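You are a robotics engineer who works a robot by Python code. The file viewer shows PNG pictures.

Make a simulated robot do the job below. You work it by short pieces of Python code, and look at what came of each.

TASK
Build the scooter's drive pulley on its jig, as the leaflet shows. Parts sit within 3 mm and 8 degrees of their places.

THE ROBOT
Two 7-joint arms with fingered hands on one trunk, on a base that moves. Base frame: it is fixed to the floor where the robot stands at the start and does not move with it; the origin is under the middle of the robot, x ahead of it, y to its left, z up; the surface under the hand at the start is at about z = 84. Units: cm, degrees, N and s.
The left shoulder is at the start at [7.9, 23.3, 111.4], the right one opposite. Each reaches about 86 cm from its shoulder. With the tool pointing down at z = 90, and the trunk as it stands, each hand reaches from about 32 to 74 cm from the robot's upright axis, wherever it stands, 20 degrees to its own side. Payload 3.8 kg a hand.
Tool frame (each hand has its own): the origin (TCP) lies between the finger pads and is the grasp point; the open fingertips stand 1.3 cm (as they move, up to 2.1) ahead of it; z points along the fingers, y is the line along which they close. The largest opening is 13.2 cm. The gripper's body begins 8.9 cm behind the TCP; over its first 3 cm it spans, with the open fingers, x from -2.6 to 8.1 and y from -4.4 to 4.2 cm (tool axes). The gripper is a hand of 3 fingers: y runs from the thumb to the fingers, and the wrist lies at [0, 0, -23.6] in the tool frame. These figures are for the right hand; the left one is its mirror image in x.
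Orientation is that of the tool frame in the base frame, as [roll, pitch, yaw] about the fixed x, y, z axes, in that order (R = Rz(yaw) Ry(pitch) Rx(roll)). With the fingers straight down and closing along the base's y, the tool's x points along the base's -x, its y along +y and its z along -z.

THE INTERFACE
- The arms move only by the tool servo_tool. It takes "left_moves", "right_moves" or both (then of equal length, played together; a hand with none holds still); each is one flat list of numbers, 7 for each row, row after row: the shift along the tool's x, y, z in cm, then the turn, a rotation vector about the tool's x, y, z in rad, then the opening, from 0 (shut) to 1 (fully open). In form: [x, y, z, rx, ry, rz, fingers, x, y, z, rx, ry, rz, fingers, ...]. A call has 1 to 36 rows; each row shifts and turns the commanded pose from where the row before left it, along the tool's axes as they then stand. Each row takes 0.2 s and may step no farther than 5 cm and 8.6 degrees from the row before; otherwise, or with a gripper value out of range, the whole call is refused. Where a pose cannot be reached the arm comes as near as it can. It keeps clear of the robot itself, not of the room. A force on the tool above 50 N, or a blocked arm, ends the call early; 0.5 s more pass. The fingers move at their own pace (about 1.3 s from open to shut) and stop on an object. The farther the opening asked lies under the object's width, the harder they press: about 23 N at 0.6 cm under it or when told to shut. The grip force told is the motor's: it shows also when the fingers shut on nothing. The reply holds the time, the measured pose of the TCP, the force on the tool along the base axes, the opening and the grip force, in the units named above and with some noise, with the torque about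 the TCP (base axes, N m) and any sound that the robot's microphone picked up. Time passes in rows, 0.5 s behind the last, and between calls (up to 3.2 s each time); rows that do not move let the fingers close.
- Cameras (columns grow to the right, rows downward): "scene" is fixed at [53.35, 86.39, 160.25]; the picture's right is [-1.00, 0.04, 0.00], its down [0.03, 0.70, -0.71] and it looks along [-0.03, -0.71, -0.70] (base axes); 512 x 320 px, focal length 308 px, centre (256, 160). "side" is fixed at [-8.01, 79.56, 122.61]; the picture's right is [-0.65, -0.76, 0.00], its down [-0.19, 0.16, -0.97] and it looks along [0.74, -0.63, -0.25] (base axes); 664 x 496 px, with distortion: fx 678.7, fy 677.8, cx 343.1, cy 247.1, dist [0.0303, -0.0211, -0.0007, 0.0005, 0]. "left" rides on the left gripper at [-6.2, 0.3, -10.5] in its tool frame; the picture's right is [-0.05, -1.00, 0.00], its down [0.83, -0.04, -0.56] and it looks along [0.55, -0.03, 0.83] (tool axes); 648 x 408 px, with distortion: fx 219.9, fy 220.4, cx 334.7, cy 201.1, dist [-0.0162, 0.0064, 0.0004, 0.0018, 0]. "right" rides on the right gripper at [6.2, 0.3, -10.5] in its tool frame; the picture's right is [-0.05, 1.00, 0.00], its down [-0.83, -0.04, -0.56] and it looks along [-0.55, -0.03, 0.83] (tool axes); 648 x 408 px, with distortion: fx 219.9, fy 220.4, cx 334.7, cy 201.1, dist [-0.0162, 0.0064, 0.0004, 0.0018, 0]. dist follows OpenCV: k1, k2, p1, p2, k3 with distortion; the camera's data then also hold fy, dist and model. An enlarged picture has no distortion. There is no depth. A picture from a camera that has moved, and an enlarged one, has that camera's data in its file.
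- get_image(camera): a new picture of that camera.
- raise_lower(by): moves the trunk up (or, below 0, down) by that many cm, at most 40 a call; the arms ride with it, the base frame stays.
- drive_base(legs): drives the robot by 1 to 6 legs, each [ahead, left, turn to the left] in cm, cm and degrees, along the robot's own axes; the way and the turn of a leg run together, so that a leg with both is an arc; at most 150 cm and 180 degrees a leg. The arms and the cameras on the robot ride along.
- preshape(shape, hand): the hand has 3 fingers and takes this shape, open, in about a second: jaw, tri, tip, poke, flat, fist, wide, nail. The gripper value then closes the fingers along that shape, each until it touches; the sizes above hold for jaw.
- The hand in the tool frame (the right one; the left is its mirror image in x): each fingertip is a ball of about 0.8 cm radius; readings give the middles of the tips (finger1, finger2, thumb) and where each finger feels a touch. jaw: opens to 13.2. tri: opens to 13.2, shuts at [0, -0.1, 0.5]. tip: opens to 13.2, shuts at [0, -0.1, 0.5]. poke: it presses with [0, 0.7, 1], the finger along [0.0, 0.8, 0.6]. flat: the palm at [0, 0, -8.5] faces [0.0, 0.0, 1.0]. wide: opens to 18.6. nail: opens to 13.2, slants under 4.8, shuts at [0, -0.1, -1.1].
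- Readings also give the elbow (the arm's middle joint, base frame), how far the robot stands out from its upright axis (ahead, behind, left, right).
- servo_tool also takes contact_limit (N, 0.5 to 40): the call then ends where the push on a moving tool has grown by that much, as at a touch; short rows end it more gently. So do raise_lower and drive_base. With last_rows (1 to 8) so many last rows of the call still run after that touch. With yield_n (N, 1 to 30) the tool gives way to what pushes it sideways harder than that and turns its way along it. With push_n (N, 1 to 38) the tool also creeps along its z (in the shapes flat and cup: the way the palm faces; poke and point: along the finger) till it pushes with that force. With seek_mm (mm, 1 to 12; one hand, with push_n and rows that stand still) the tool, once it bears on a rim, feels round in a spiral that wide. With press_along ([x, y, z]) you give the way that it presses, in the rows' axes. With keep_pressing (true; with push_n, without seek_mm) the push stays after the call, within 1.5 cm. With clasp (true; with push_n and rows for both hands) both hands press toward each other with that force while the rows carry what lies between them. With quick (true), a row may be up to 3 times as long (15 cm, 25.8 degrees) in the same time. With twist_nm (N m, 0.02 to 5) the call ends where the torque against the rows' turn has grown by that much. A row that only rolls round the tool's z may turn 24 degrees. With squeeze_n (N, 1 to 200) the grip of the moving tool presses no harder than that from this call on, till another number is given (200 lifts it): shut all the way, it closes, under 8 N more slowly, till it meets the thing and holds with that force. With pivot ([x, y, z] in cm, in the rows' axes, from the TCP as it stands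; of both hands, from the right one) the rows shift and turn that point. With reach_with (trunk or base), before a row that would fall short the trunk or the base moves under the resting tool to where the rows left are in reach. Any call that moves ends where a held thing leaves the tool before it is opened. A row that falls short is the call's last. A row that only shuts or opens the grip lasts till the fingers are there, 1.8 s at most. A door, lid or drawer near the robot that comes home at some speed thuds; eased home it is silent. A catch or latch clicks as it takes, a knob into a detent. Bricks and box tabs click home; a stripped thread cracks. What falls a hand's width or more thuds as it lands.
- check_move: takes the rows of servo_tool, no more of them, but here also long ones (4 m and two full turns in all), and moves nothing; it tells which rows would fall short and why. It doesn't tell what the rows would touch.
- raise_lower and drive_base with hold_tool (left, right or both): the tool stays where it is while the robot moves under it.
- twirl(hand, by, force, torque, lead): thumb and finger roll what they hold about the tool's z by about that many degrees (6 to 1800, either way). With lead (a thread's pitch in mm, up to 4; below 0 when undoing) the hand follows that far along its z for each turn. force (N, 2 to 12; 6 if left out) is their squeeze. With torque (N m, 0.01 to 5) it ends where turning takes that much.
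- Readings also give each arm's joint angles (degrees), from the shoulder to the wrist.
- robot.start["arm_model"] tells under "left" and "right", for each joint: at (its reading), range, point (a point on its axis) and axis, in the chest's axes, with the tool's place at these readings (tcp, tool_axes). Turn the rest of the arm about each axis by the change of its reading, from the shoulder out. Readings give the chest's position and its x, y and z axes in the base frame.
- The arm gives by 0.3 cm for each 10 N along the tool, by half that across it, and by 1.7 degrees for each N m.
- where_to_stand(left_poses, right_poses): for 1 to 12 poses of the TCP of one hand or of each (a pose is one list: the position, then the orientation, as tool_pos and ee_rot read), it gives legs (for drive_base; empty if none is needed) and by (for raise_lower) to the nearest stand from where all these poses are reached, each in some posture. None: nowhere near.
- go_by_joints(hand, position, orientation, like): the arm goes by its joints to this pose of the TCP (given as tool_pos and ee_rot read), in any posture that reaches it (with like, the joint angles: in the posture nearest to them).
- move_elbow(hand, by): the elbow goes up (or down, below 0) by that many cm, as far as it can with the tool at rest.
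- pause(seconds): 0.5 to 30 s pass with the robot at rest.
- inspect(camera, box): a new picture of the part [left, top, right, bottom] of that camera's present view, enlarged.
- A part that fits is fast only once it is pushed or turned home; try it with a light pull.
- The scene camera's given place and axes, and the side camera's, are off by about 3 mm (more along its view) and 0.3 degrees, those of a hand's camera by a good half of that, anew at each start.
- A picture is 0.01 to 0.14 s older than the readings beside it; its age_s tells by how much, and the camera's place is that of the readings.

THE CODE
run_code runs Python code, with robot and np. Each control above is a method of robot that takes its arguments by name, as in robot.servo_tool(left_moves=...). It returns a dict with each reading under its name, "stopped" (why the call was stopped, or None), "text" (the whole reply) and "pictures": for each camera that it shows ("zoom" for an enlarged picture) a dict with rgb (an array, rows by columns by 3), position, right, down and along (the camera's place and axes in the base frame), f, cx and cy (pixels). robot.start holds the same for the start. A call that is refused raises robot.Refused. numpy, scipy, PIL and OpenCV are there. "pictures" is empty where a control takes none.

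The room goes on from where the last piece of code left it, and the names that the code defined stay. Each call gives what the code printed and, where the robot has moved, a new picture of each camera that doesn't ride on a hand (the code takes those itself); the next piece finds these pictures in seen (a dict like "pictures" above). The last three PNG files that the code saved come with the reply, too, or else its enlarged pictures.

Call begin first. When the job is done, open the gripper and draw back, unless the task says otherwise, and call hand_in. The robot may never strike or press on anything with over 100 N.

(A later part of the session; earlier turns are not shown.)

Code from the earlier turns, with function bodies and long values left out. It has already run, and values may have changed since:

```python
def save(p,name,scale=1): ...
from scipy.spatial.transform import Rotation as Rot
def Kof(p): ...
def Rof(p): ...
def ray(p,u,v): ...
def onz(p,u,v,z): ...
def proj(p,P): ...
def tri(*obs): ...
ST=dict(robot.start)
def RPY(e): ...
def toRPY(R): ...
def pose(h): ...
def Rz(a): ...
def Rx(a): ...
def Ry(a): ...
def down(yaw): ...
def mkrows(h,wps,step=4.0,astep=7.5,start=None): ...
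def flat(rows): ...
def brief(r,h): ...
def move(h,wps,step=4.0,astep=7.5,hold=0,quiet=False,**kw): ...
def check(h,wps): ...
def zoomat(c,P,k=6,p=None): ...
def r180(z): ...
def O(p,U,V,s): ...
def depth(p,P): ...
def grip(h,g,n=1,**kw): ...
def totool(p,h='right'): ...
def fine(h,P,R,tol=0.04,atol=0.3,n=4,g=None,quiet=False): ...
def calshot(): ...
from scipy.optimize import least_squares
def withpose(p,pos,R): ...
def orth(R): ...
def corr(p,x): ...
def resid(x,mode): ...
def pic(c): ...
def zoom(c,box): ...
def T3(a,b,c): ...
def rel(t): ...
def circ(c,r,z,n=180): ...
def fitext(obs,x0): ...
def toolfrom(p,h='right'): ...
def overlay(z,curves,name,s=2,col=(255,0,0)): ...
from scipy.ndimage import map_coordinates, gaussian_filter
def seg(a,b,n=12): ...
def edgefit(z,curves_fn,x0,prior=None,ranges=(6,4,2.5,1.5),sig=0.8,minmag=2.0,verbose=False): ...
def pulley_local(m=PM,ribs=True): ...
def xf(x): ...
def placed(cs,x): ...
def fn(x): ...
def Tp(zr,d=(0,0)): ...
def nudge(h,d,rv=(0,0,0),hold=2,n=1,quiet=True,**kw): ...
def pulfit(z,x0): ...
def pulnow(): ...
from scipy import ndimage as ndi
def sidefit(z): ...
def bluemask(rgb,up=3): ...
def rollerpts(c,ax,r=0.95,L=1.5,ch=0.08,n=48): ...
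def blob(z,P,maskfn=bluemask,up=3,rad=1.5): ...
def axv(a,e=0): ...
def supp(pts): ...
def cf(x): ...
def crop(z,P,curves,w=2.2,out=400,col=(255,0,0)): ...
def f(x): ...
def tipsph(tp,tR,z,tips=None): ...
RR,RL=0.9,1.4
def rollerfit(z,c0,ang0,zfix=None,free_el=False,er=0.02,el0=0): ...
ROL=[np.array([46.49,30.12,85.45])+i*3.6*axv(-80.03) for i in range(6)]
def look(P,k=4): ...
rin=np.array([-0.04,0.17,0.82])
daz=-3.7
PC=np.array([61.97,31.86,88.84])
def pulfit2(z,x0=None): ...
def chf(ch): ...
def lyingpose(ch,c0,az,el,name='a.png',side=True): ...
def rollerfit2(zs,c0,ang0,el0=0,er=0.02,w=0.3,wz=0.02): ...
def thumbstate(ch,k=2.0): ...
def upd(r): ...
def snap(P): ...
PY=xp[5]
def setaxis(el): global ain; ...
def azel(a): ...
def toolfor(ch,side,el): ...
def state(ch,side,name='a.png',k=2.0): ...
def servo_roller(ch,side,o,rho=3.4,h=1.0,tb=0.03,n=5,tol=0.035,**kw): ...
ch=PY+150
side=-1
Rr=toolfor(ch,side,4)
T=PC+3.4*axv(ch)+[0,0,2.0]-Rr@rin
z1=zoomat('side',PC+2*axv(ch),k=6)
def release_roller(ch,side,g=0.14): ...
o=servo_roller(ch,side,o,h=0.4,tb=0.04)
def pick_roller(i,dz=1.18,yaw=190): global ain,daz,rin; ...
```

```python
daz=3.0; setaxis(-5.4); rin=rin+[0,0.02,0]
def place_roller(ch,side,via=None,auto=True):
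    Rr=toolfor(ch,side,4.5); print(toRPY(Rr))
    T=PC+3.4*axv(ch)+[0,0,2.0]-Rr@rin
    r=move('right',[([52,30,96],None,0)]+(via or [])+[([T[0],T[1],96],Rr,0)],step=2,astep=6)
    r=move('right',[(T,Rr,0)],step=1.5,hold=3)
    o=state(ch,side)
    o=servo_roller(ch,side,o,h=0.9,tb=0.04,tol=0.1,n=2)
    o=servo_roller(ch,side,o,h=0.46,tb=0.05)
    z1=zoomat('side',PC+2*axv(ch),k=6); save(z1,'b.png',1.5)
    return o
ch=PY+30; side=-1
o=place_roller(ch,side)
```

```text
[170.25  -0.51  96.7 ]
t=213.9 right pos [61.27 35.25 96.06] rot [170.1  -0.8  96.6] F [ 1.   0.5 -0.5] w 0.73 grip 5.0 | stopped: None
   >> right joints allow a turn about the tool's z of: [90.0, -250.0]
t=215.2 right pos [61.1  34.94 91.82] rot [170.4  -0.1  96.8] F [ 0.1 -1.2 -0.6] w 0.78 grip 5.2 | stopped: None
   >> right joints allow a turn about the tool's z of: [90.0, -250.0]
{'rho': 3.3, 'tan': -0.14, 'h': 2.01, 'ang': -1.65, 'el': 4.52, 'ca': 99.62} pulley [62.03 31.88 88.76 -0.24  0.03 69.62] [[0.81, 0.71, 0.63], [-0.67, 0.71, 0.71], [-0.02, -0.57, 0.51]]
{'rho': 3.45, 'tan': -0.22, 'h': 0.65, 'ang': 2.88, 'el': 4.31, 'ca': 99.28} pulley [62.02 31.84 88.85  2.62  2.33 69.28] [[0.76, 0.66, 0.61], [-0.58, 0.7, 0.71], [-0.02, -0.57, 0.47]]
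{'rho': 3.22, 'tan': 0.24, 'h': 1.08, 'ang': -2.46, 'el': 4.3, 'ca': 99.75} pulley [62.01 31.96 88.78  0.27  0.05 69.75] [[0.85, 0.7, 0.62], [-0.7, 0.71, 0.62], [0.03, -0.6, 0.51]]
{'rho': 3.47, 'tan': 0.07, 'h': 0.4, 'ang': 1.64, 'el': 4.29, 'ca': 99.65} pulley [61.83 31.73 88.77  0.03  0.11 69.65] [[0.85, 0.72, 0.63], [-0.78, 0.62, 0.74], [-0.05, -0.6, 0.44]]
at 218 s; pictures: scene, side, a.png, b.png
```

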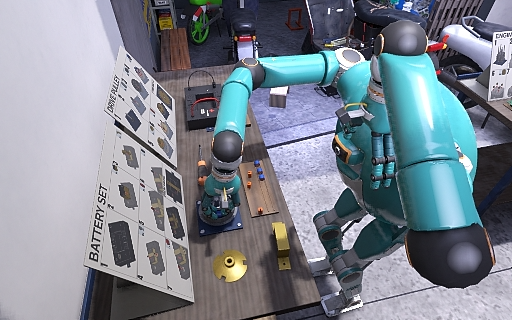

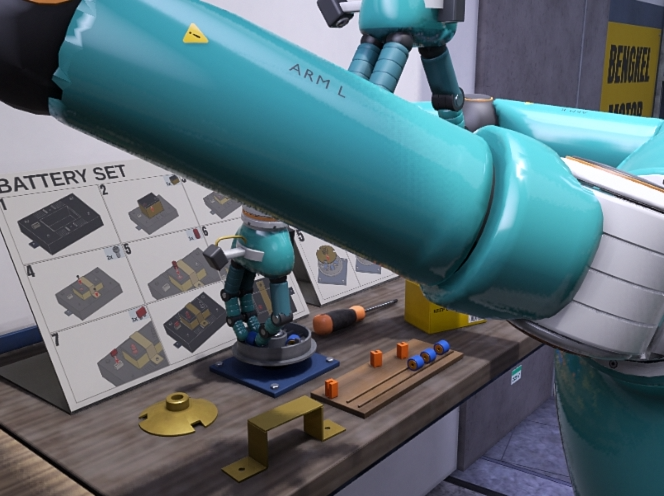

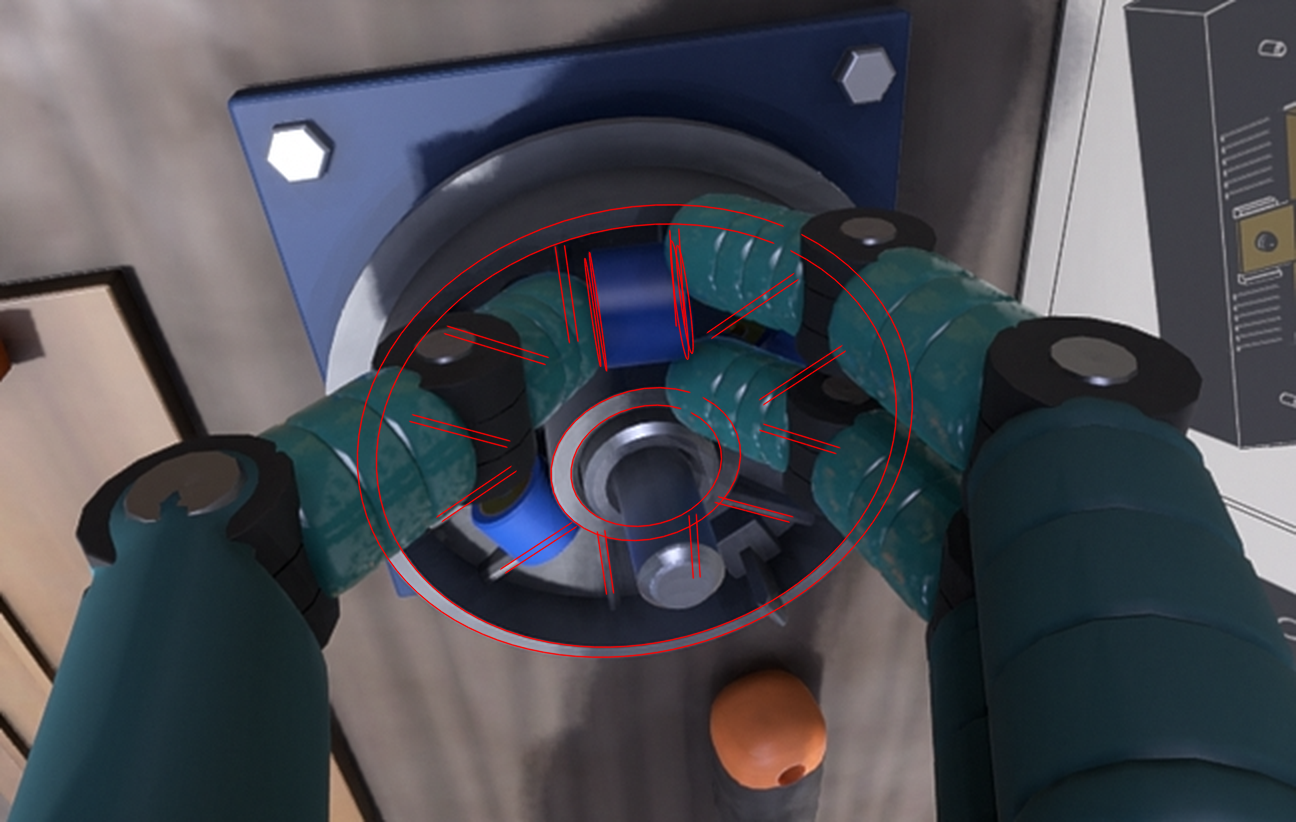

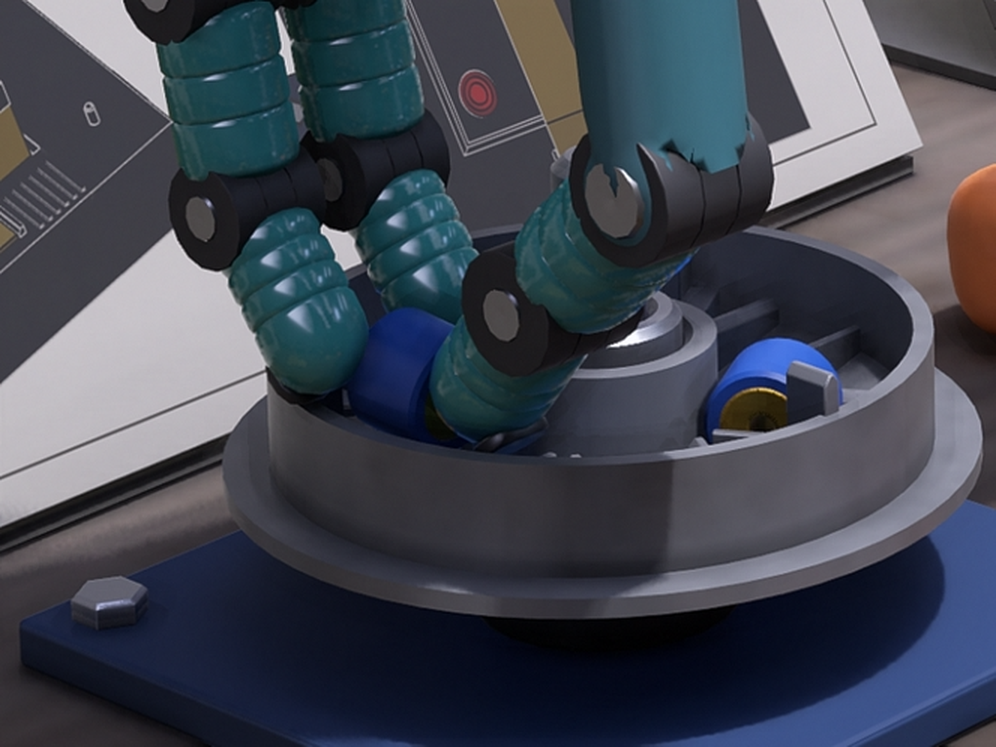

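```python
def tealmask(rgb):
    f=rgb.astype(float); return ndi.binary_dilation((f[...,1]>1.25*f[...,0]+4)&(f[...,1]>0.78*f[...,2]),iterations=4)
def pulfit2(z,x0=None):
    x0=np.r_[PC,0,0,PY] if x0 is None else x0
    g=np.log(z['rgb'].astype(float).mean(2)+12); gx=ndi.gaussian_filter(g,1.0,order=(0,1)); gy=ndi.gaussian_filter(g,1.0,order=(1,0)); tm=tealmask(z['rgb']); gx[tm]=0; gy[tm]=0
    cs=placed(pulley_local(),x0); P=np.vstack(cs); uv0=proj(z,P)
    N=np.vstack([(lambda t:np.c_[-t[:,1],t[:,0]]/np.linalg.norm(t,axis=1)[:,None])(np.gradient(proj(z,c),axis=0)) for c in cs])
    J=[(proj(z,P+0.1*e)-uv0)/0.1 for e in np.eye(3)]; best=(-1,None)
    for dx in np.arange(-0.3,0.31,0.03):
        for dy in np.arange(-0.3,0.31,0.03):
            for dz in(-0.15,-0.075,0,0.075,0.15):
                uv=uv0+J[0]*dx+J[1]*dy+J[2]*dz; co=[uv[:,1],uv[:,0]]
                s=np.minimum(np.abs(map_coordinates(gx,co,order=1)*N[:,0]+map_coordinates(gy,co,order=1)*N[:,1]),0.08).sum()
                if s>best[0]: best=(s,(dx,dy,dz))
    y0=np.r_[x0[:3]+best[1],x0[5]]
    y=edgefit(z,lambda y:placed(pulley_local(),np.r_[y[:3],0,0,y[3]]),y0,prior=lambda y:np.array([(y[2]-y0[2])*5,(y[3]-y0[3])*0.5]),ranges=(2,1.5,1.5))
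    return np.r_[y[:3],0,0,y[3]]
def rollerpos(z,c0,az,el,er=0.02):
    b=blob(z,c0); s=supp(b); px=z['f']/depth(z,c0)
    def f(x):
        e=(supp(proj(z,np.vstack(rollerpts(np.r_[x,c0[2]],axv(az,el),RR-er,RL-2*er))))-s)/px
        return np.where(e>0,e*0.6,e)
    return np.r_[least_squares(f,c0[:2],loss='cauchy',f_scale=0.02).x,c0[2]]
def state(ch,side,name='a.png',k=2.0):
    p=pic('right'); tp,tR=toolfrom(p)
    z=zoomat('right',(PC+tp)/2,k=k,p=p); xp=pulfit2(z)
    c0=tp+tR@rin; zr=zoomat('right',c0,k=5,p=p); az0,el0=azel(tR@ain)
    x=np.r_[rollerpos(zr,c0,az0,el0),az0,el0]
    ca=ch+(xp[5]-PY); d=x[:3]-xp[:3]
    out=dict(rho=d@axv(ca),tan=d@axv(ca+90*side),h=d[2],ang=(x[3]-ca)%180-90,el=x[4],ca=ca)
    print({k:round(float(v),2) for k,v in out.items()},'pulley',xp,'dr',tR.T@(x[:3]-c0))
    if name:
        zz=dict(z); zz['rgb']=(255*(z['rgb']/255.)**0.65).astype(np.uint8)
        overlay(zz,placed(pulley_local(),xp)+rollerpts(x[:3],axv(x[3],x[4]),RR,RL),name)
    return out
o=state(ch,side); o=state(ch,side); print(ST.get('right_touch'))
```

```text
{'rho': 3.47, 'tan': 0.08, 'h': 0.4, 'ang': 1.39, 'el': 4.29, 'ca': 99.7} pulley [61.83 31.72 88.77  0.    0.   69.7 ] dr [-0.02 -0.05 -0.01]
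{'rho': 3.47, 'tan': 0.08, 'h': 0.4, 'ang': 1.4, 'el': 4.29, 'ca': 99.69} pulley [61.83 31.72 88.77  0.    0.   69.69] dr [-0.02 -0.05 -0.01]
[[0.85, 0.72, 0.63], [-0.78, 0.62, 0.74], [-0.05, -0.6, 0.44]]
at 218 s; pictures: a.png
```

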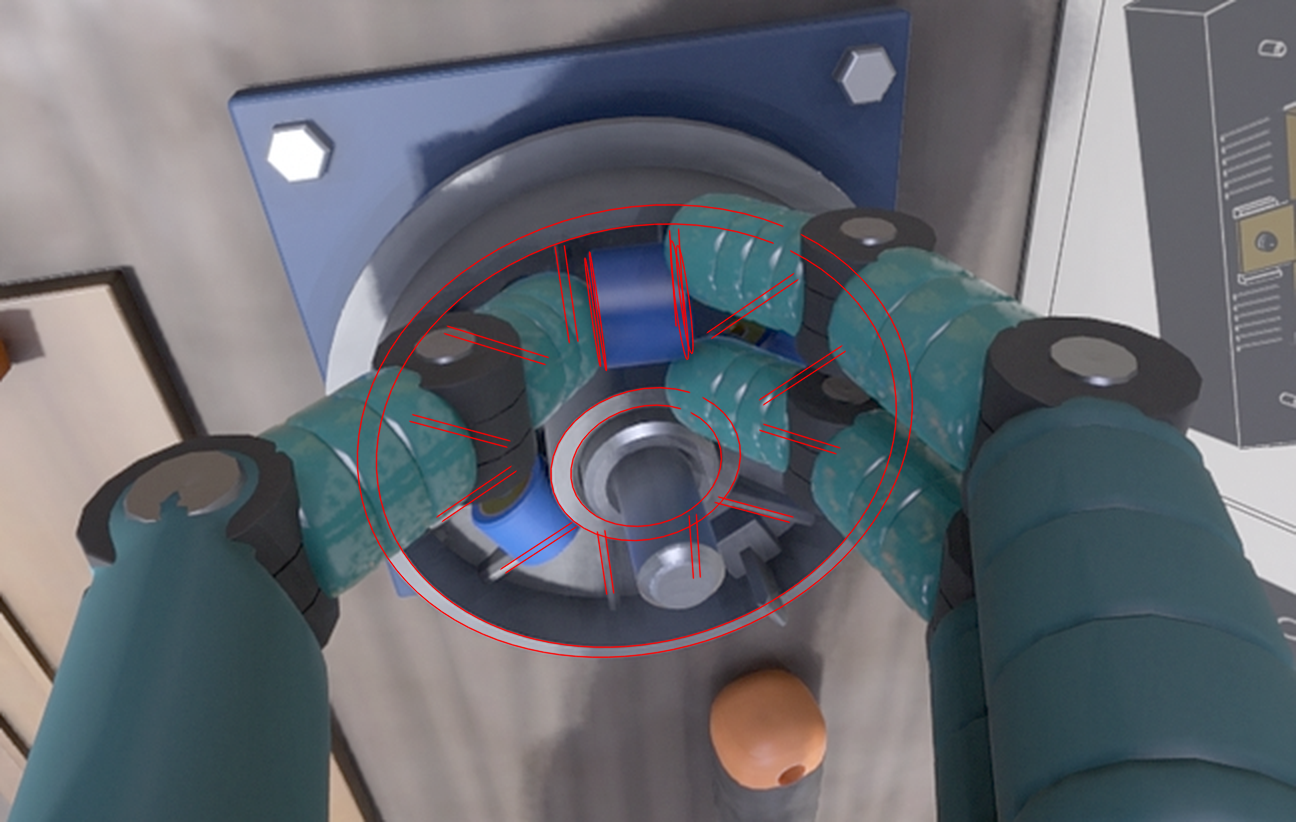

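```python
release_roller(ch,side)
```

```text
t=219.4 right pos [61.34 35.19 90.32] rot [170.6  -0.1  98.1] F [0.3 0.5 0.2] w 1.94 grip 0.0 | stopped: None
   >> right joints allow a turn about the tool's z of: [90.0, -250.0]
{'right_fingertips': [[1.19, 1.71, 0.45], [-1.19, 1.67, 0.52], [-0.05, -1.84, 0.43]]}
at 221 s; pictures: scene, side, a.png, b.png
```

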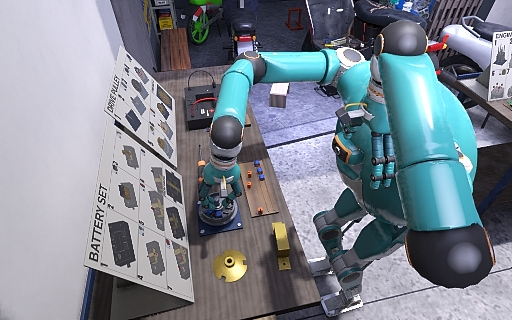

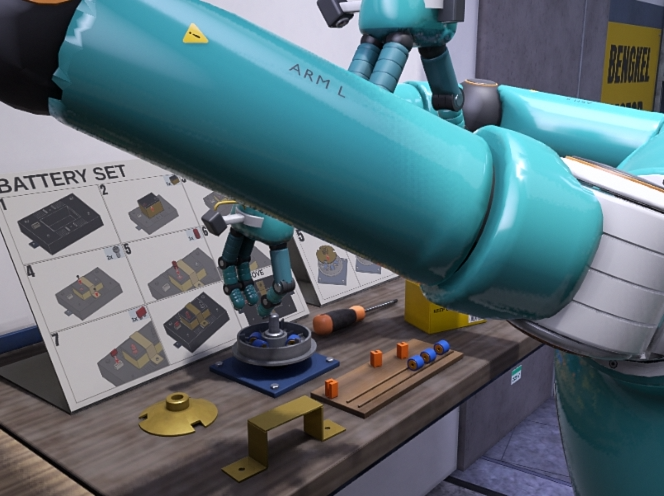

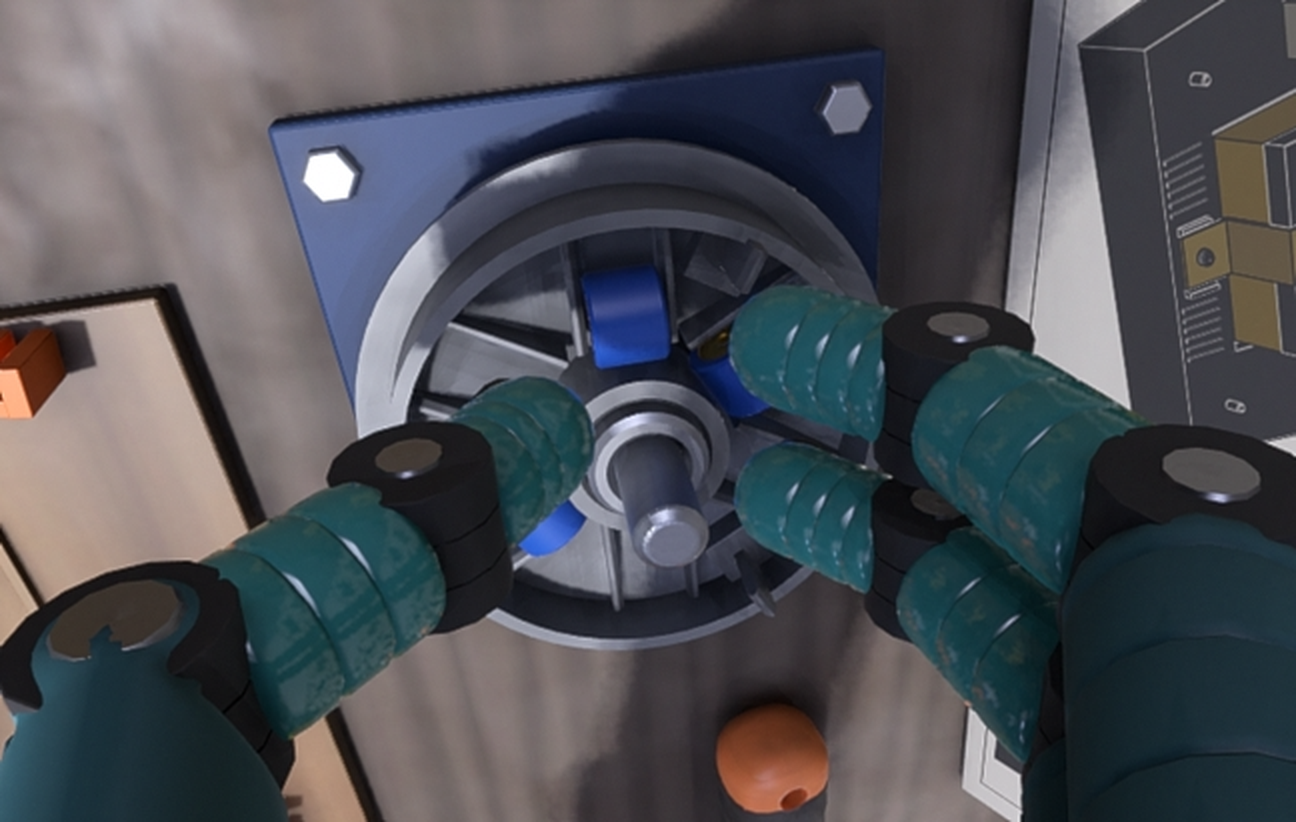

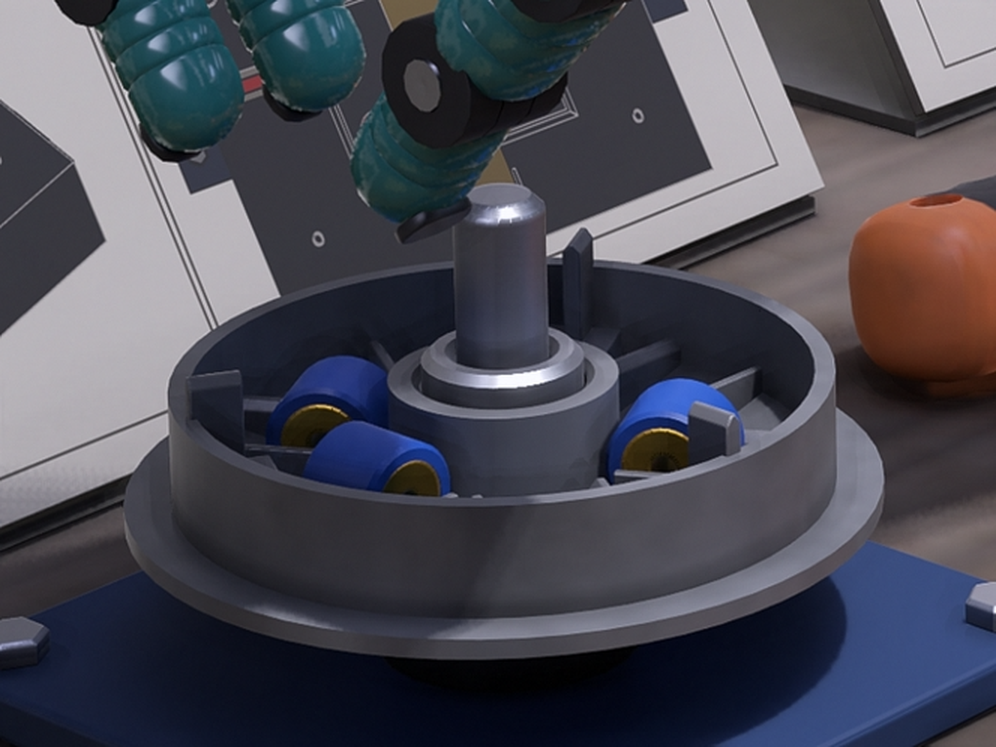

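```python
pick_roller(3)
```

```text
roller in tool [-0.11 -0.77  2.89] az 99.7 None
 roller in tool [ 0.02 -0.08  2.55] az 100.0 None
 roller in tool [0.01 0.02 1.15] az 99.4 None
t=230.4 right pos [48.55 18.76 86.66] rot [ 179.9    0.2 -170.1] F [ 0.3 -0.3 -0.4] w 0.89 grip 5.2 | stopped: None
   >> right joints allow a turn about the tool's z of: [170.0, -170.0]
{'right_fingertips': [[1.25, 1.14, 0.46], [-1.19, 1.16, 0.53], [0.0, -1.38, 0.38]], 'right_touch': [[0.78, 0.7, 0.63], [-0.72, 0.75, 0.7], [-0.03, -0.71, 0.33]]}
[[1.25, 1.14, 0.46], [-1.19, 1.16, 0.53], [0.0, -1.38, 0.38]] [[0.8, 0.74, 0.67], [-0.61, 0.63, 0.69], [-0.07, -0.69, 0.47]] 4.9
in tool [ 0.05 -0.04  1.08] daz 4.7457451691714425 el -2.398275594808716 [0.1  0.03]
at 235 s; pictures: scene, side, a.png, b.png
```

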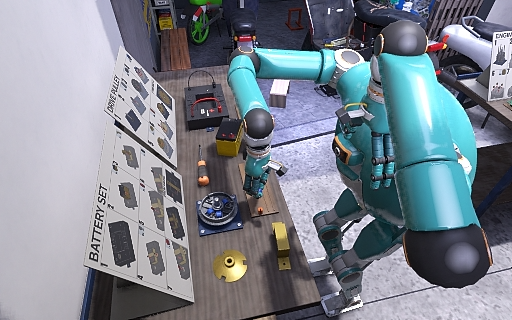

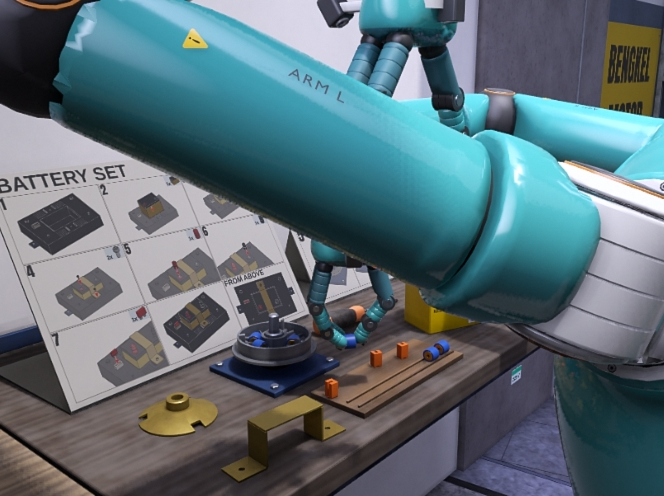

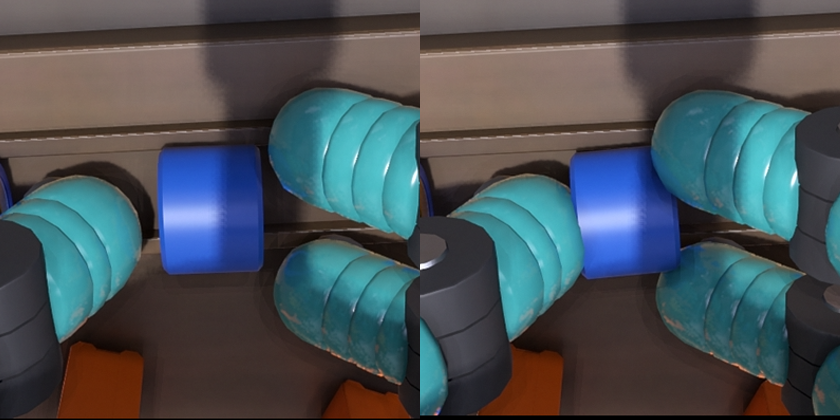

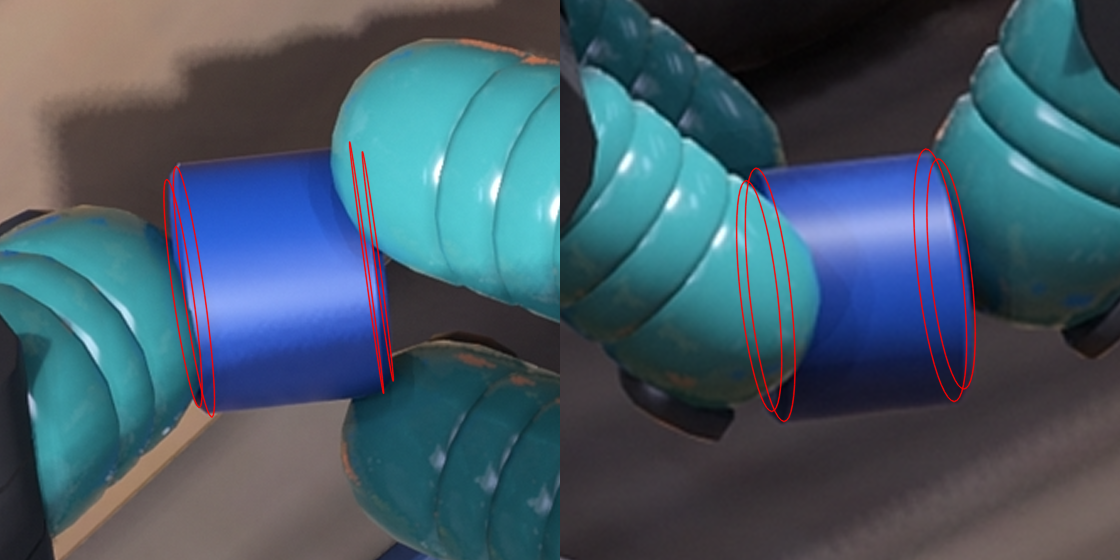

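```python
daz=3.0; setaxis(-4.3)
ch=PY+210; side=+1
o=place_roller(ch,side)
```

```text
[171.3   -0.45  96.7 ]
t=237.6 right pos [62.37 28.28 95.85] rot [171.1  -0.5  96.6] F [0.  1.2 0.4] w 0.83 grip 4.7 | stopped: None
   >> right joints allow a turn about the tool's z of: [90.0, -240.0]
t=238.9 right pos [62.44 28.55 92.  ] rot [171.2  -0.3  96.5] F [ 0.1  0.  -0.8] w 0.83 grip 5.4 | stopped: None
   >> right joints allow a turn about the tool's z of: [90.0, -250.0]
{'rho': 3.27, 'tan': -0.02, 'h': 2.14, 'ang': -0.05, 'el': 4.57, 'ca': 279.75} pulley [61.89 31.88 88.87  0.    0.   69.75] dr [ 0.01 -0.01 -0.  ]
{'rho': 3.41, 'tan': -0.04, 'h': 0.97, 'ang': -0.06, 'el': 4.6, 'ca': 279.69} pulley [61.94 31.85 88.81  0.    0.   69.69] dr [ 0.01 -0.01 -0.  ]
{'rho': 3.44, 'tan': 0.06, 'h': 0.42, 'ang': -0.09, 'el': 4.48, 'ca': 279.79} pulley [62.05 31.87 88.83  0.    0.   69.79] dr [ 0.   -0.01 -0.  ]
at 241 s; pictures: scene, side, a.png, b.png
```

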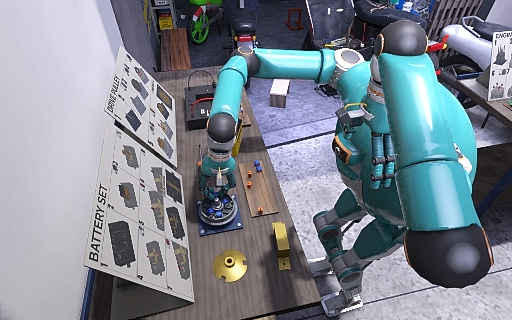

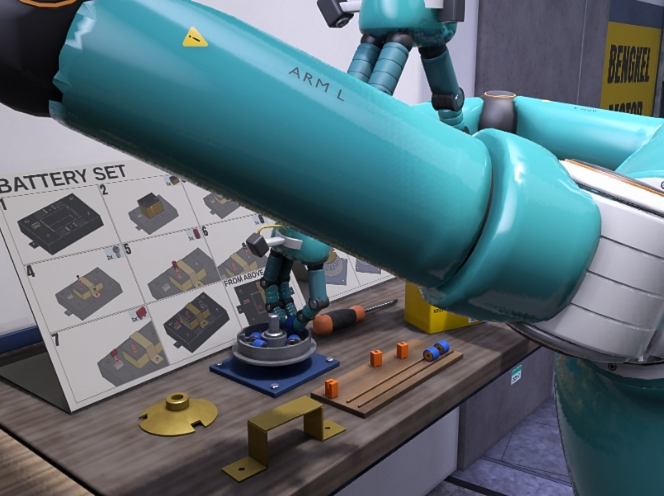

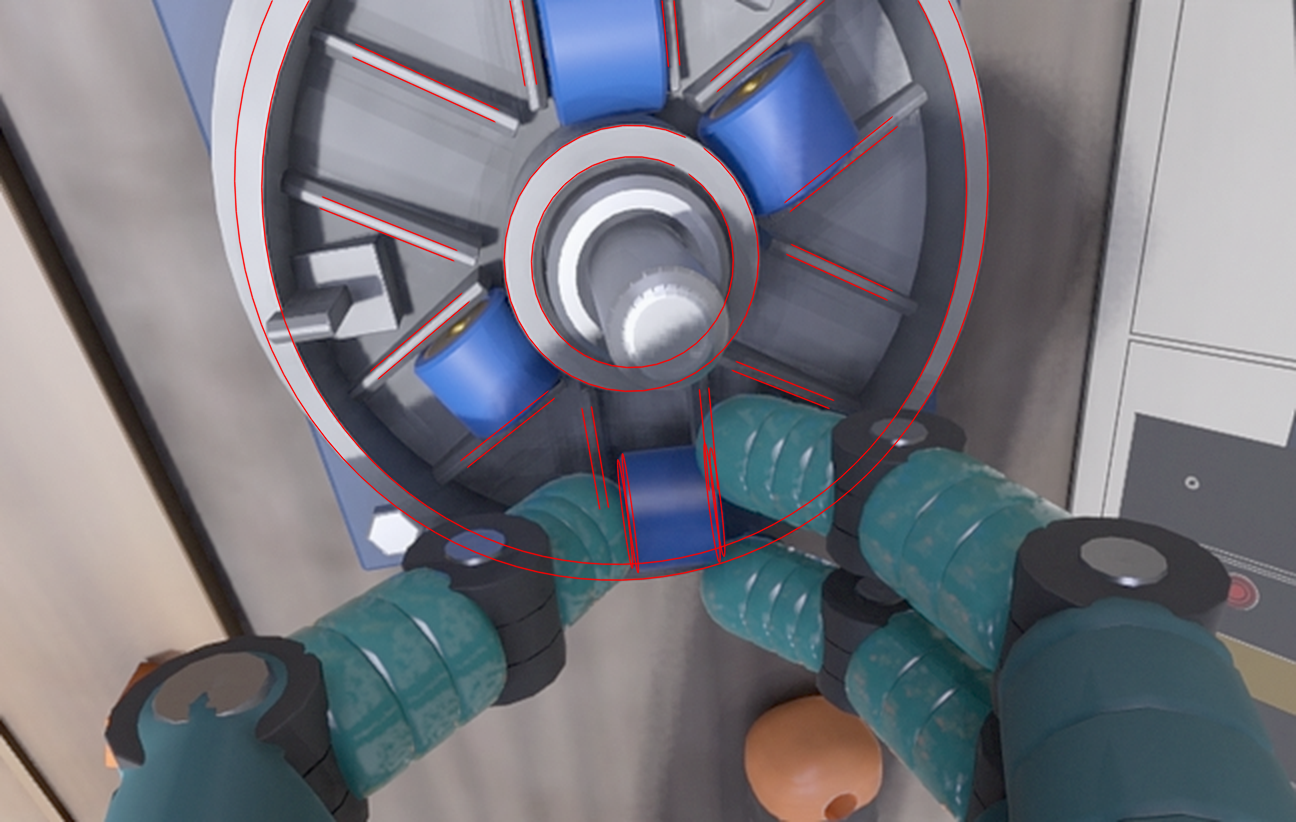

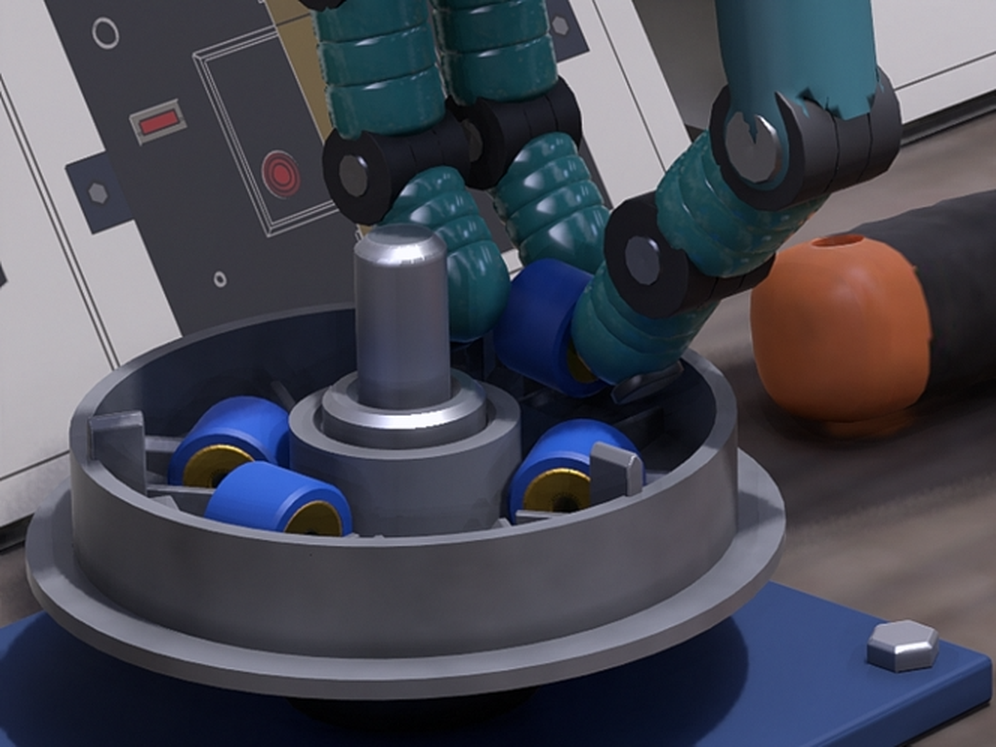

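```python
release_roller(ch,side)
r=nudge('right',[0,0,2],n=1,hold=1)
for c_,s_ in ((PY+90,1),(PY+270,-1)):
    Rr=toolfor(c_,s_,4.5); T=PC+3.4*axv(c_)+[0,0,0.5]-Rr@rin; print(toRPY(Rr))
    check('right',[([T[0],T[1],96],down(40)),([T[0],T[1],96],Rr),(T,Rr)])
```

```text
t=242.3 right pos [62.45 28.56 90.38] rot [171.3  -0.4  96.7] F [0.4 0.4 0.2] w 1.66 grip 0.0 | stopped: None
   >> right joints allow a turn about the tool's z of: [90.0, -250.0]
{'right_fingertips': [[1.16, 1.7, 0.63], [-1.21, 1.73, 0.55], [-0.02, -1.79, 0.39]]}
[171.3   -0.45 -23.3 ]
every row is in reach
right fingertips at the last pose, as now bent (base frame): [[59.2, 30.9, 90.0], [57.0, 31.9, 90.0], [59.5, 34.6, 89.7]]
[171.3   -0.45 -23.3 ]
every row is in reach
right fingertips at the last pose, as now bent (base frame): [[65.6, 28.6, 90.0], [63.4, 29.5, 90.0], [65.9, 32.3, 89.6]]
at 244 s; pictures: scene, side, a.png, b.png
```

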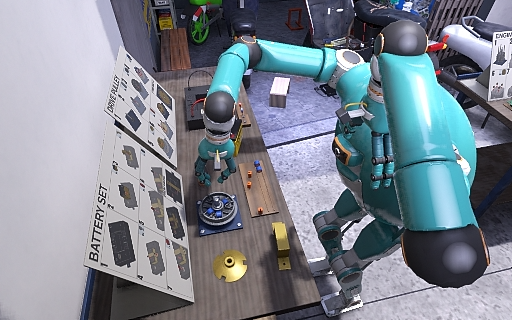

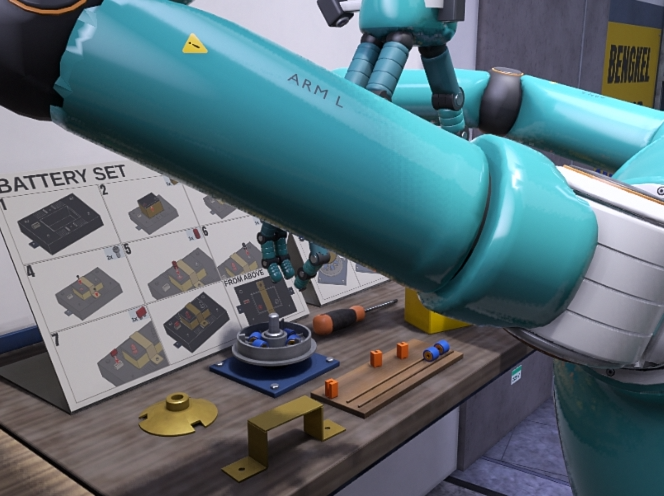

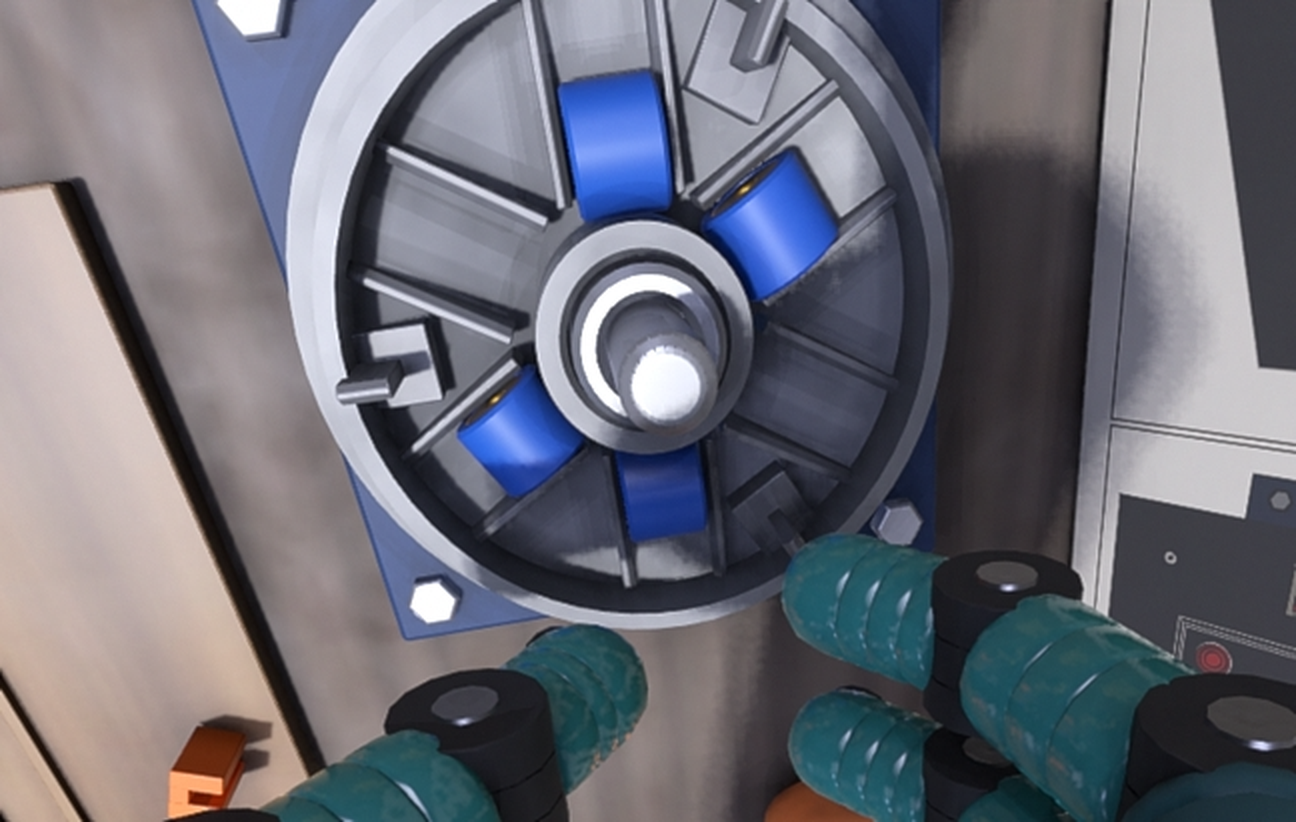

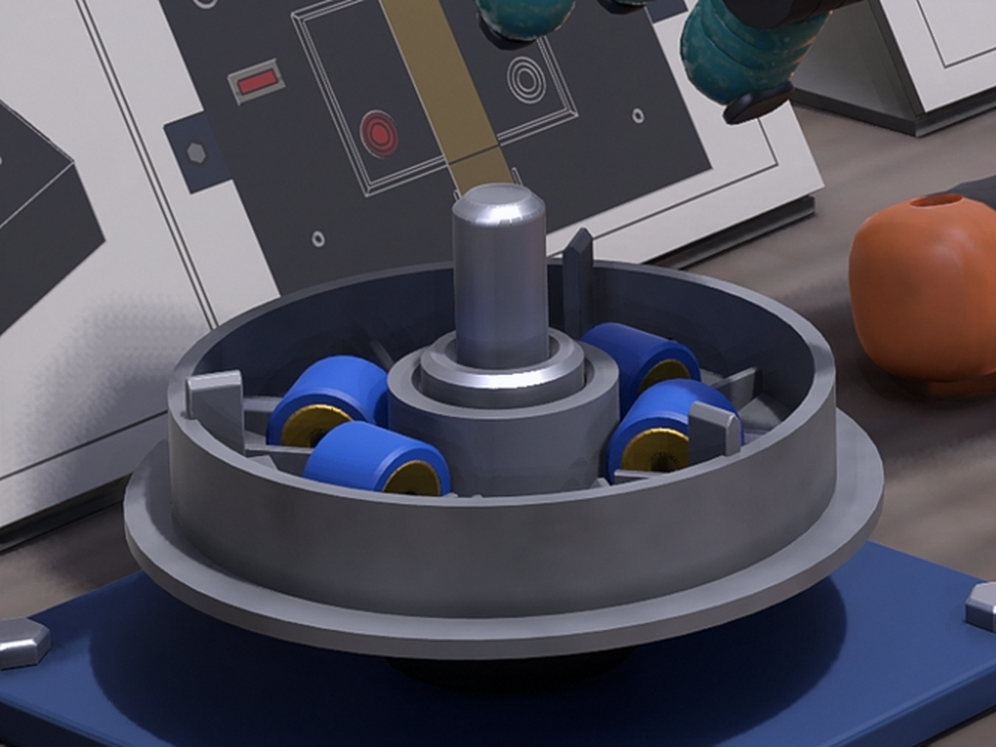

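```python
r=move('right',[(np.r_[ROL[4][:2],96],down(190),0.14),(ROL[4]+[0,0,6],down(190),0.14)],step=2.5,hold=3,quiet=True)
p=pic('right'); z=zoomat('right',ROL[4],k=2.5,p=p); save(z,'a.png',1.5)
for i,off_ in((4,-0.4),(5,0)):
    x,e=rollerfit(z,ROL[i]+off_*axv(100),100,zfix=85.45); print(x,ROL[i]); ROL[i]=x[:3]
print(np.linalg.norm(ROL[4]-ROL[5]))
```

```text
[ 49.27  15.21  85.45 100.17   0.  ] [48.98 15.94 85.45]
[ 49.9   12.4   85.45 100.11   0.  ] [49.61 12.39 85.45]
2.8786946250377894
at 248 s; pictures: scene, side, a.png
```

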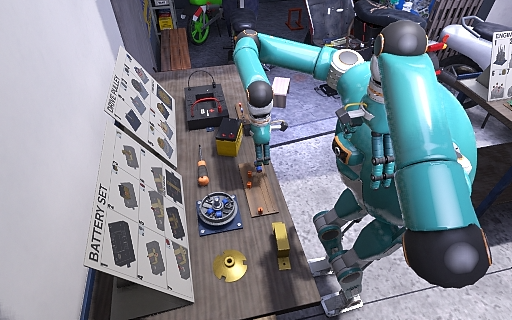

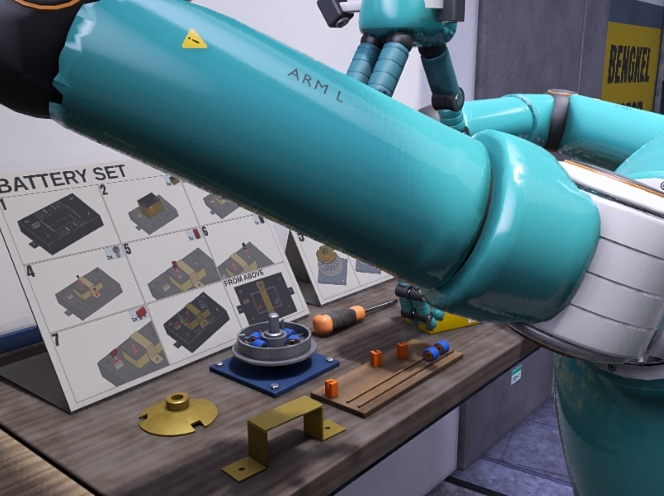

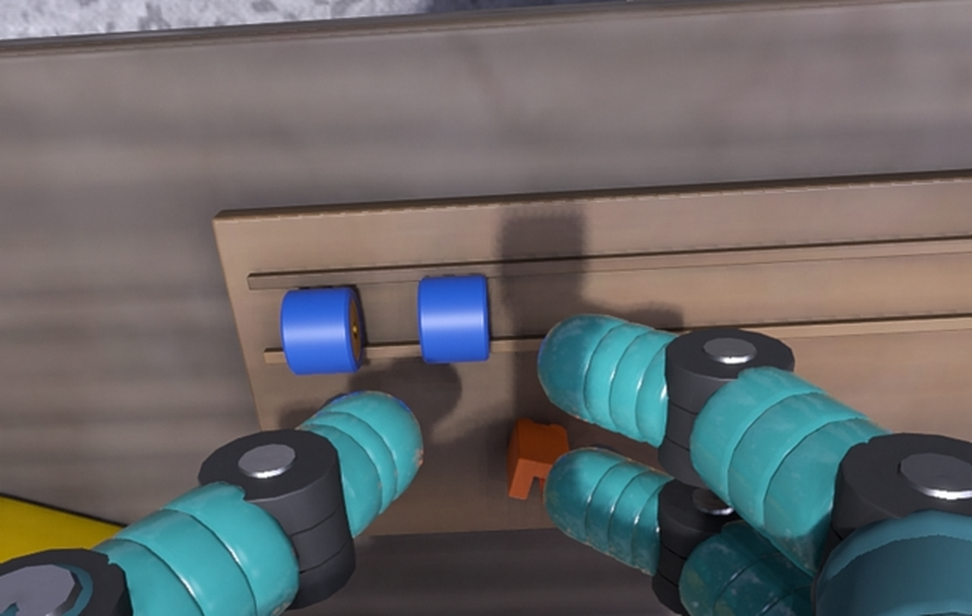

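```python
P=ROL[5].copy(); Rk=down(100)
r=move('right',[(np.r_[P[:2]+[-0.5,3],96],down(150),0.2),(np.r_[P[:2],95],Rk,0.2),(P+[0,0,3.0],Rk,0.2)],step=2,hold=3,quiet=True)
for k in range(2):
    z,tp,tR=look(P); x,e=rollerfit(z,P,100,zfix=85.45); q=tR.T@(x[:3]-tp); print(' roller in tool',q,'az',round(x[3],1),e)
    r=nudge('right',x[:3]+[0,0,2.6 if k==0 else 1.05]-0.1*tR[:,1]-tp,n=1+3*k,hold=2,contact_limit=3)
z,tp,tR=look(P,k=3); x,e=rollerfit(z,P,100,zfix=85.45); q=tR.T@(x[:3]-tp); print(' roller in tool',q,ST.get('right_touch'))
_=overlay(z,rollerpts(x[:3],axv(x[3]),RR,RL),'a.png',1.5)
```

```text
roller in tool [ 0.04 -0.2   2.92] az 99.5 0.017766148628888267
 roller in tool [0.05 0.14 2.55] az 100.3 0.012985832514847001
 roller in tool [0.09 0.15 0.94] None
at 254 s; pictures: scene, side, a.png
```

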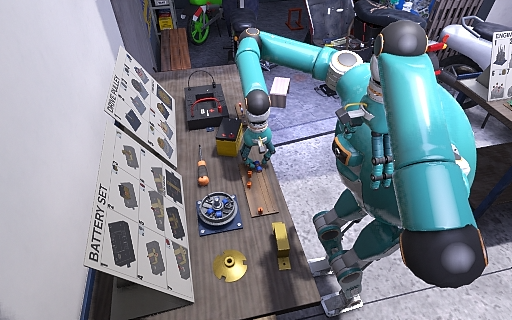

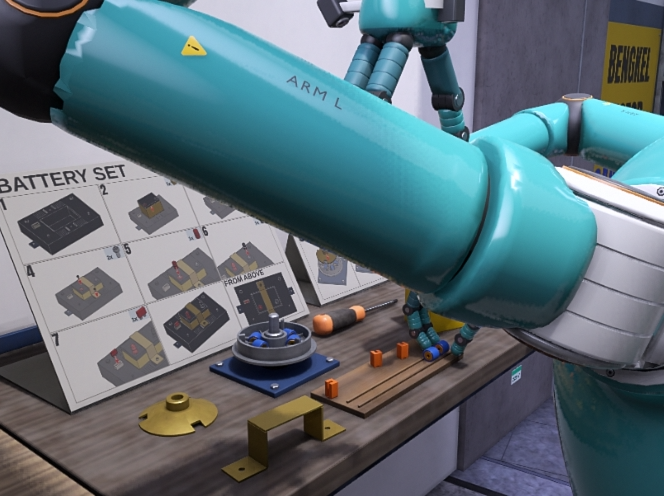

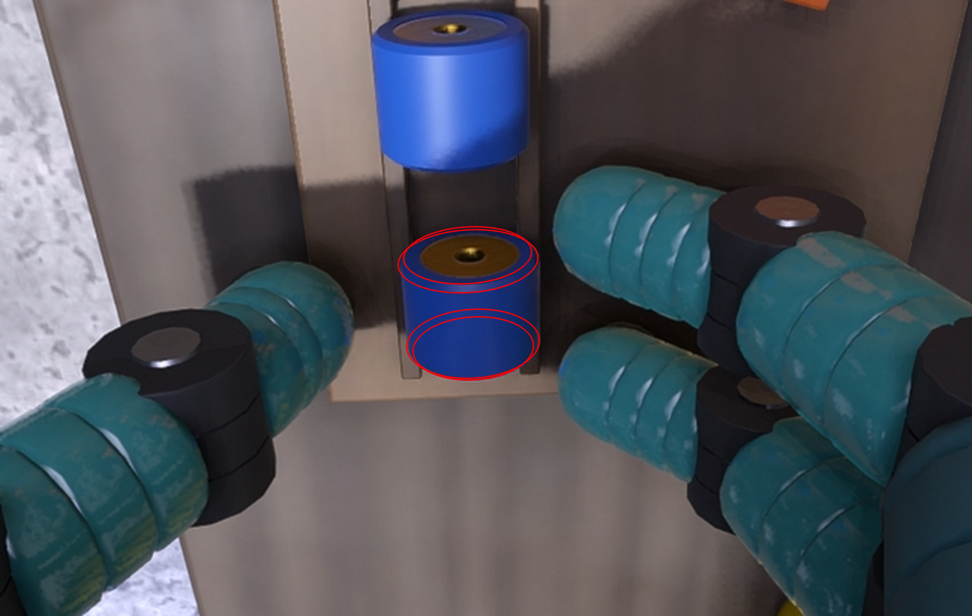

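```python
r=grip('right',0,n=4,squeeze_n=4)
z,tp,tR=look(P,k=3); tgrab=tp.copy(); t0=z['rgb']
r=nudge('right',[0,0,0.6],n=3,hold=2,quiet=False); print(r['right_fingertips'],r.get('right_touch'))
z,tp,tR=look(P,k=3); x,e=rollerfit(z,tp-[0,0,0.95]+0.15*tR[:,1],100,free_el=True); print(x,tR.T@(x[:3]-tp))
save(np.vstack([t0,z['rgb']]),'a.png',1.3)
```

```text
t=255.7 right pos [49.65 12.36 86.5 ] rot [-180.     0.   100.4] F [-0.1  0.1  0. ] w 0.95 grip 2.7 | stopped: None
   >> right joints allow a turn about the tool's z of: [80.0, -250.0]
{'right_fingertips': [[1.15, 1.41, 0.6], [-1.25, 1.33, 0.57], [0.04, -1.49, 0.42]], 'right_touch': [[0.7, 0.94, 0.7], [-0.68, 0.9, 0.69], [-0.05, -0.76, 0.43]]}
t=256.8 right pos [49.65 12.41 87.19] rot [-180.     0.   100.5] F [-0.2  0.6  0.8] w 1.04 grip 4.6 | stopped: None
   >> right joints allow a turn about the tool's z of: [80.0, -250.0]
[[1.15, 1.41, 0.6], [-1.19, 1.24, 0.51], [0.04, -1.49, 0.42]] [[0.66, 0.93, 0.74], [-0.6, 0.85, 0.7], [-0.06, -0.83, 0.51]]
[ 49.64  12.41  86.22 100.84   6.27] [ 0.02 -0.01  1.01]
at 257 s; pictures: scene, side, a.png
```

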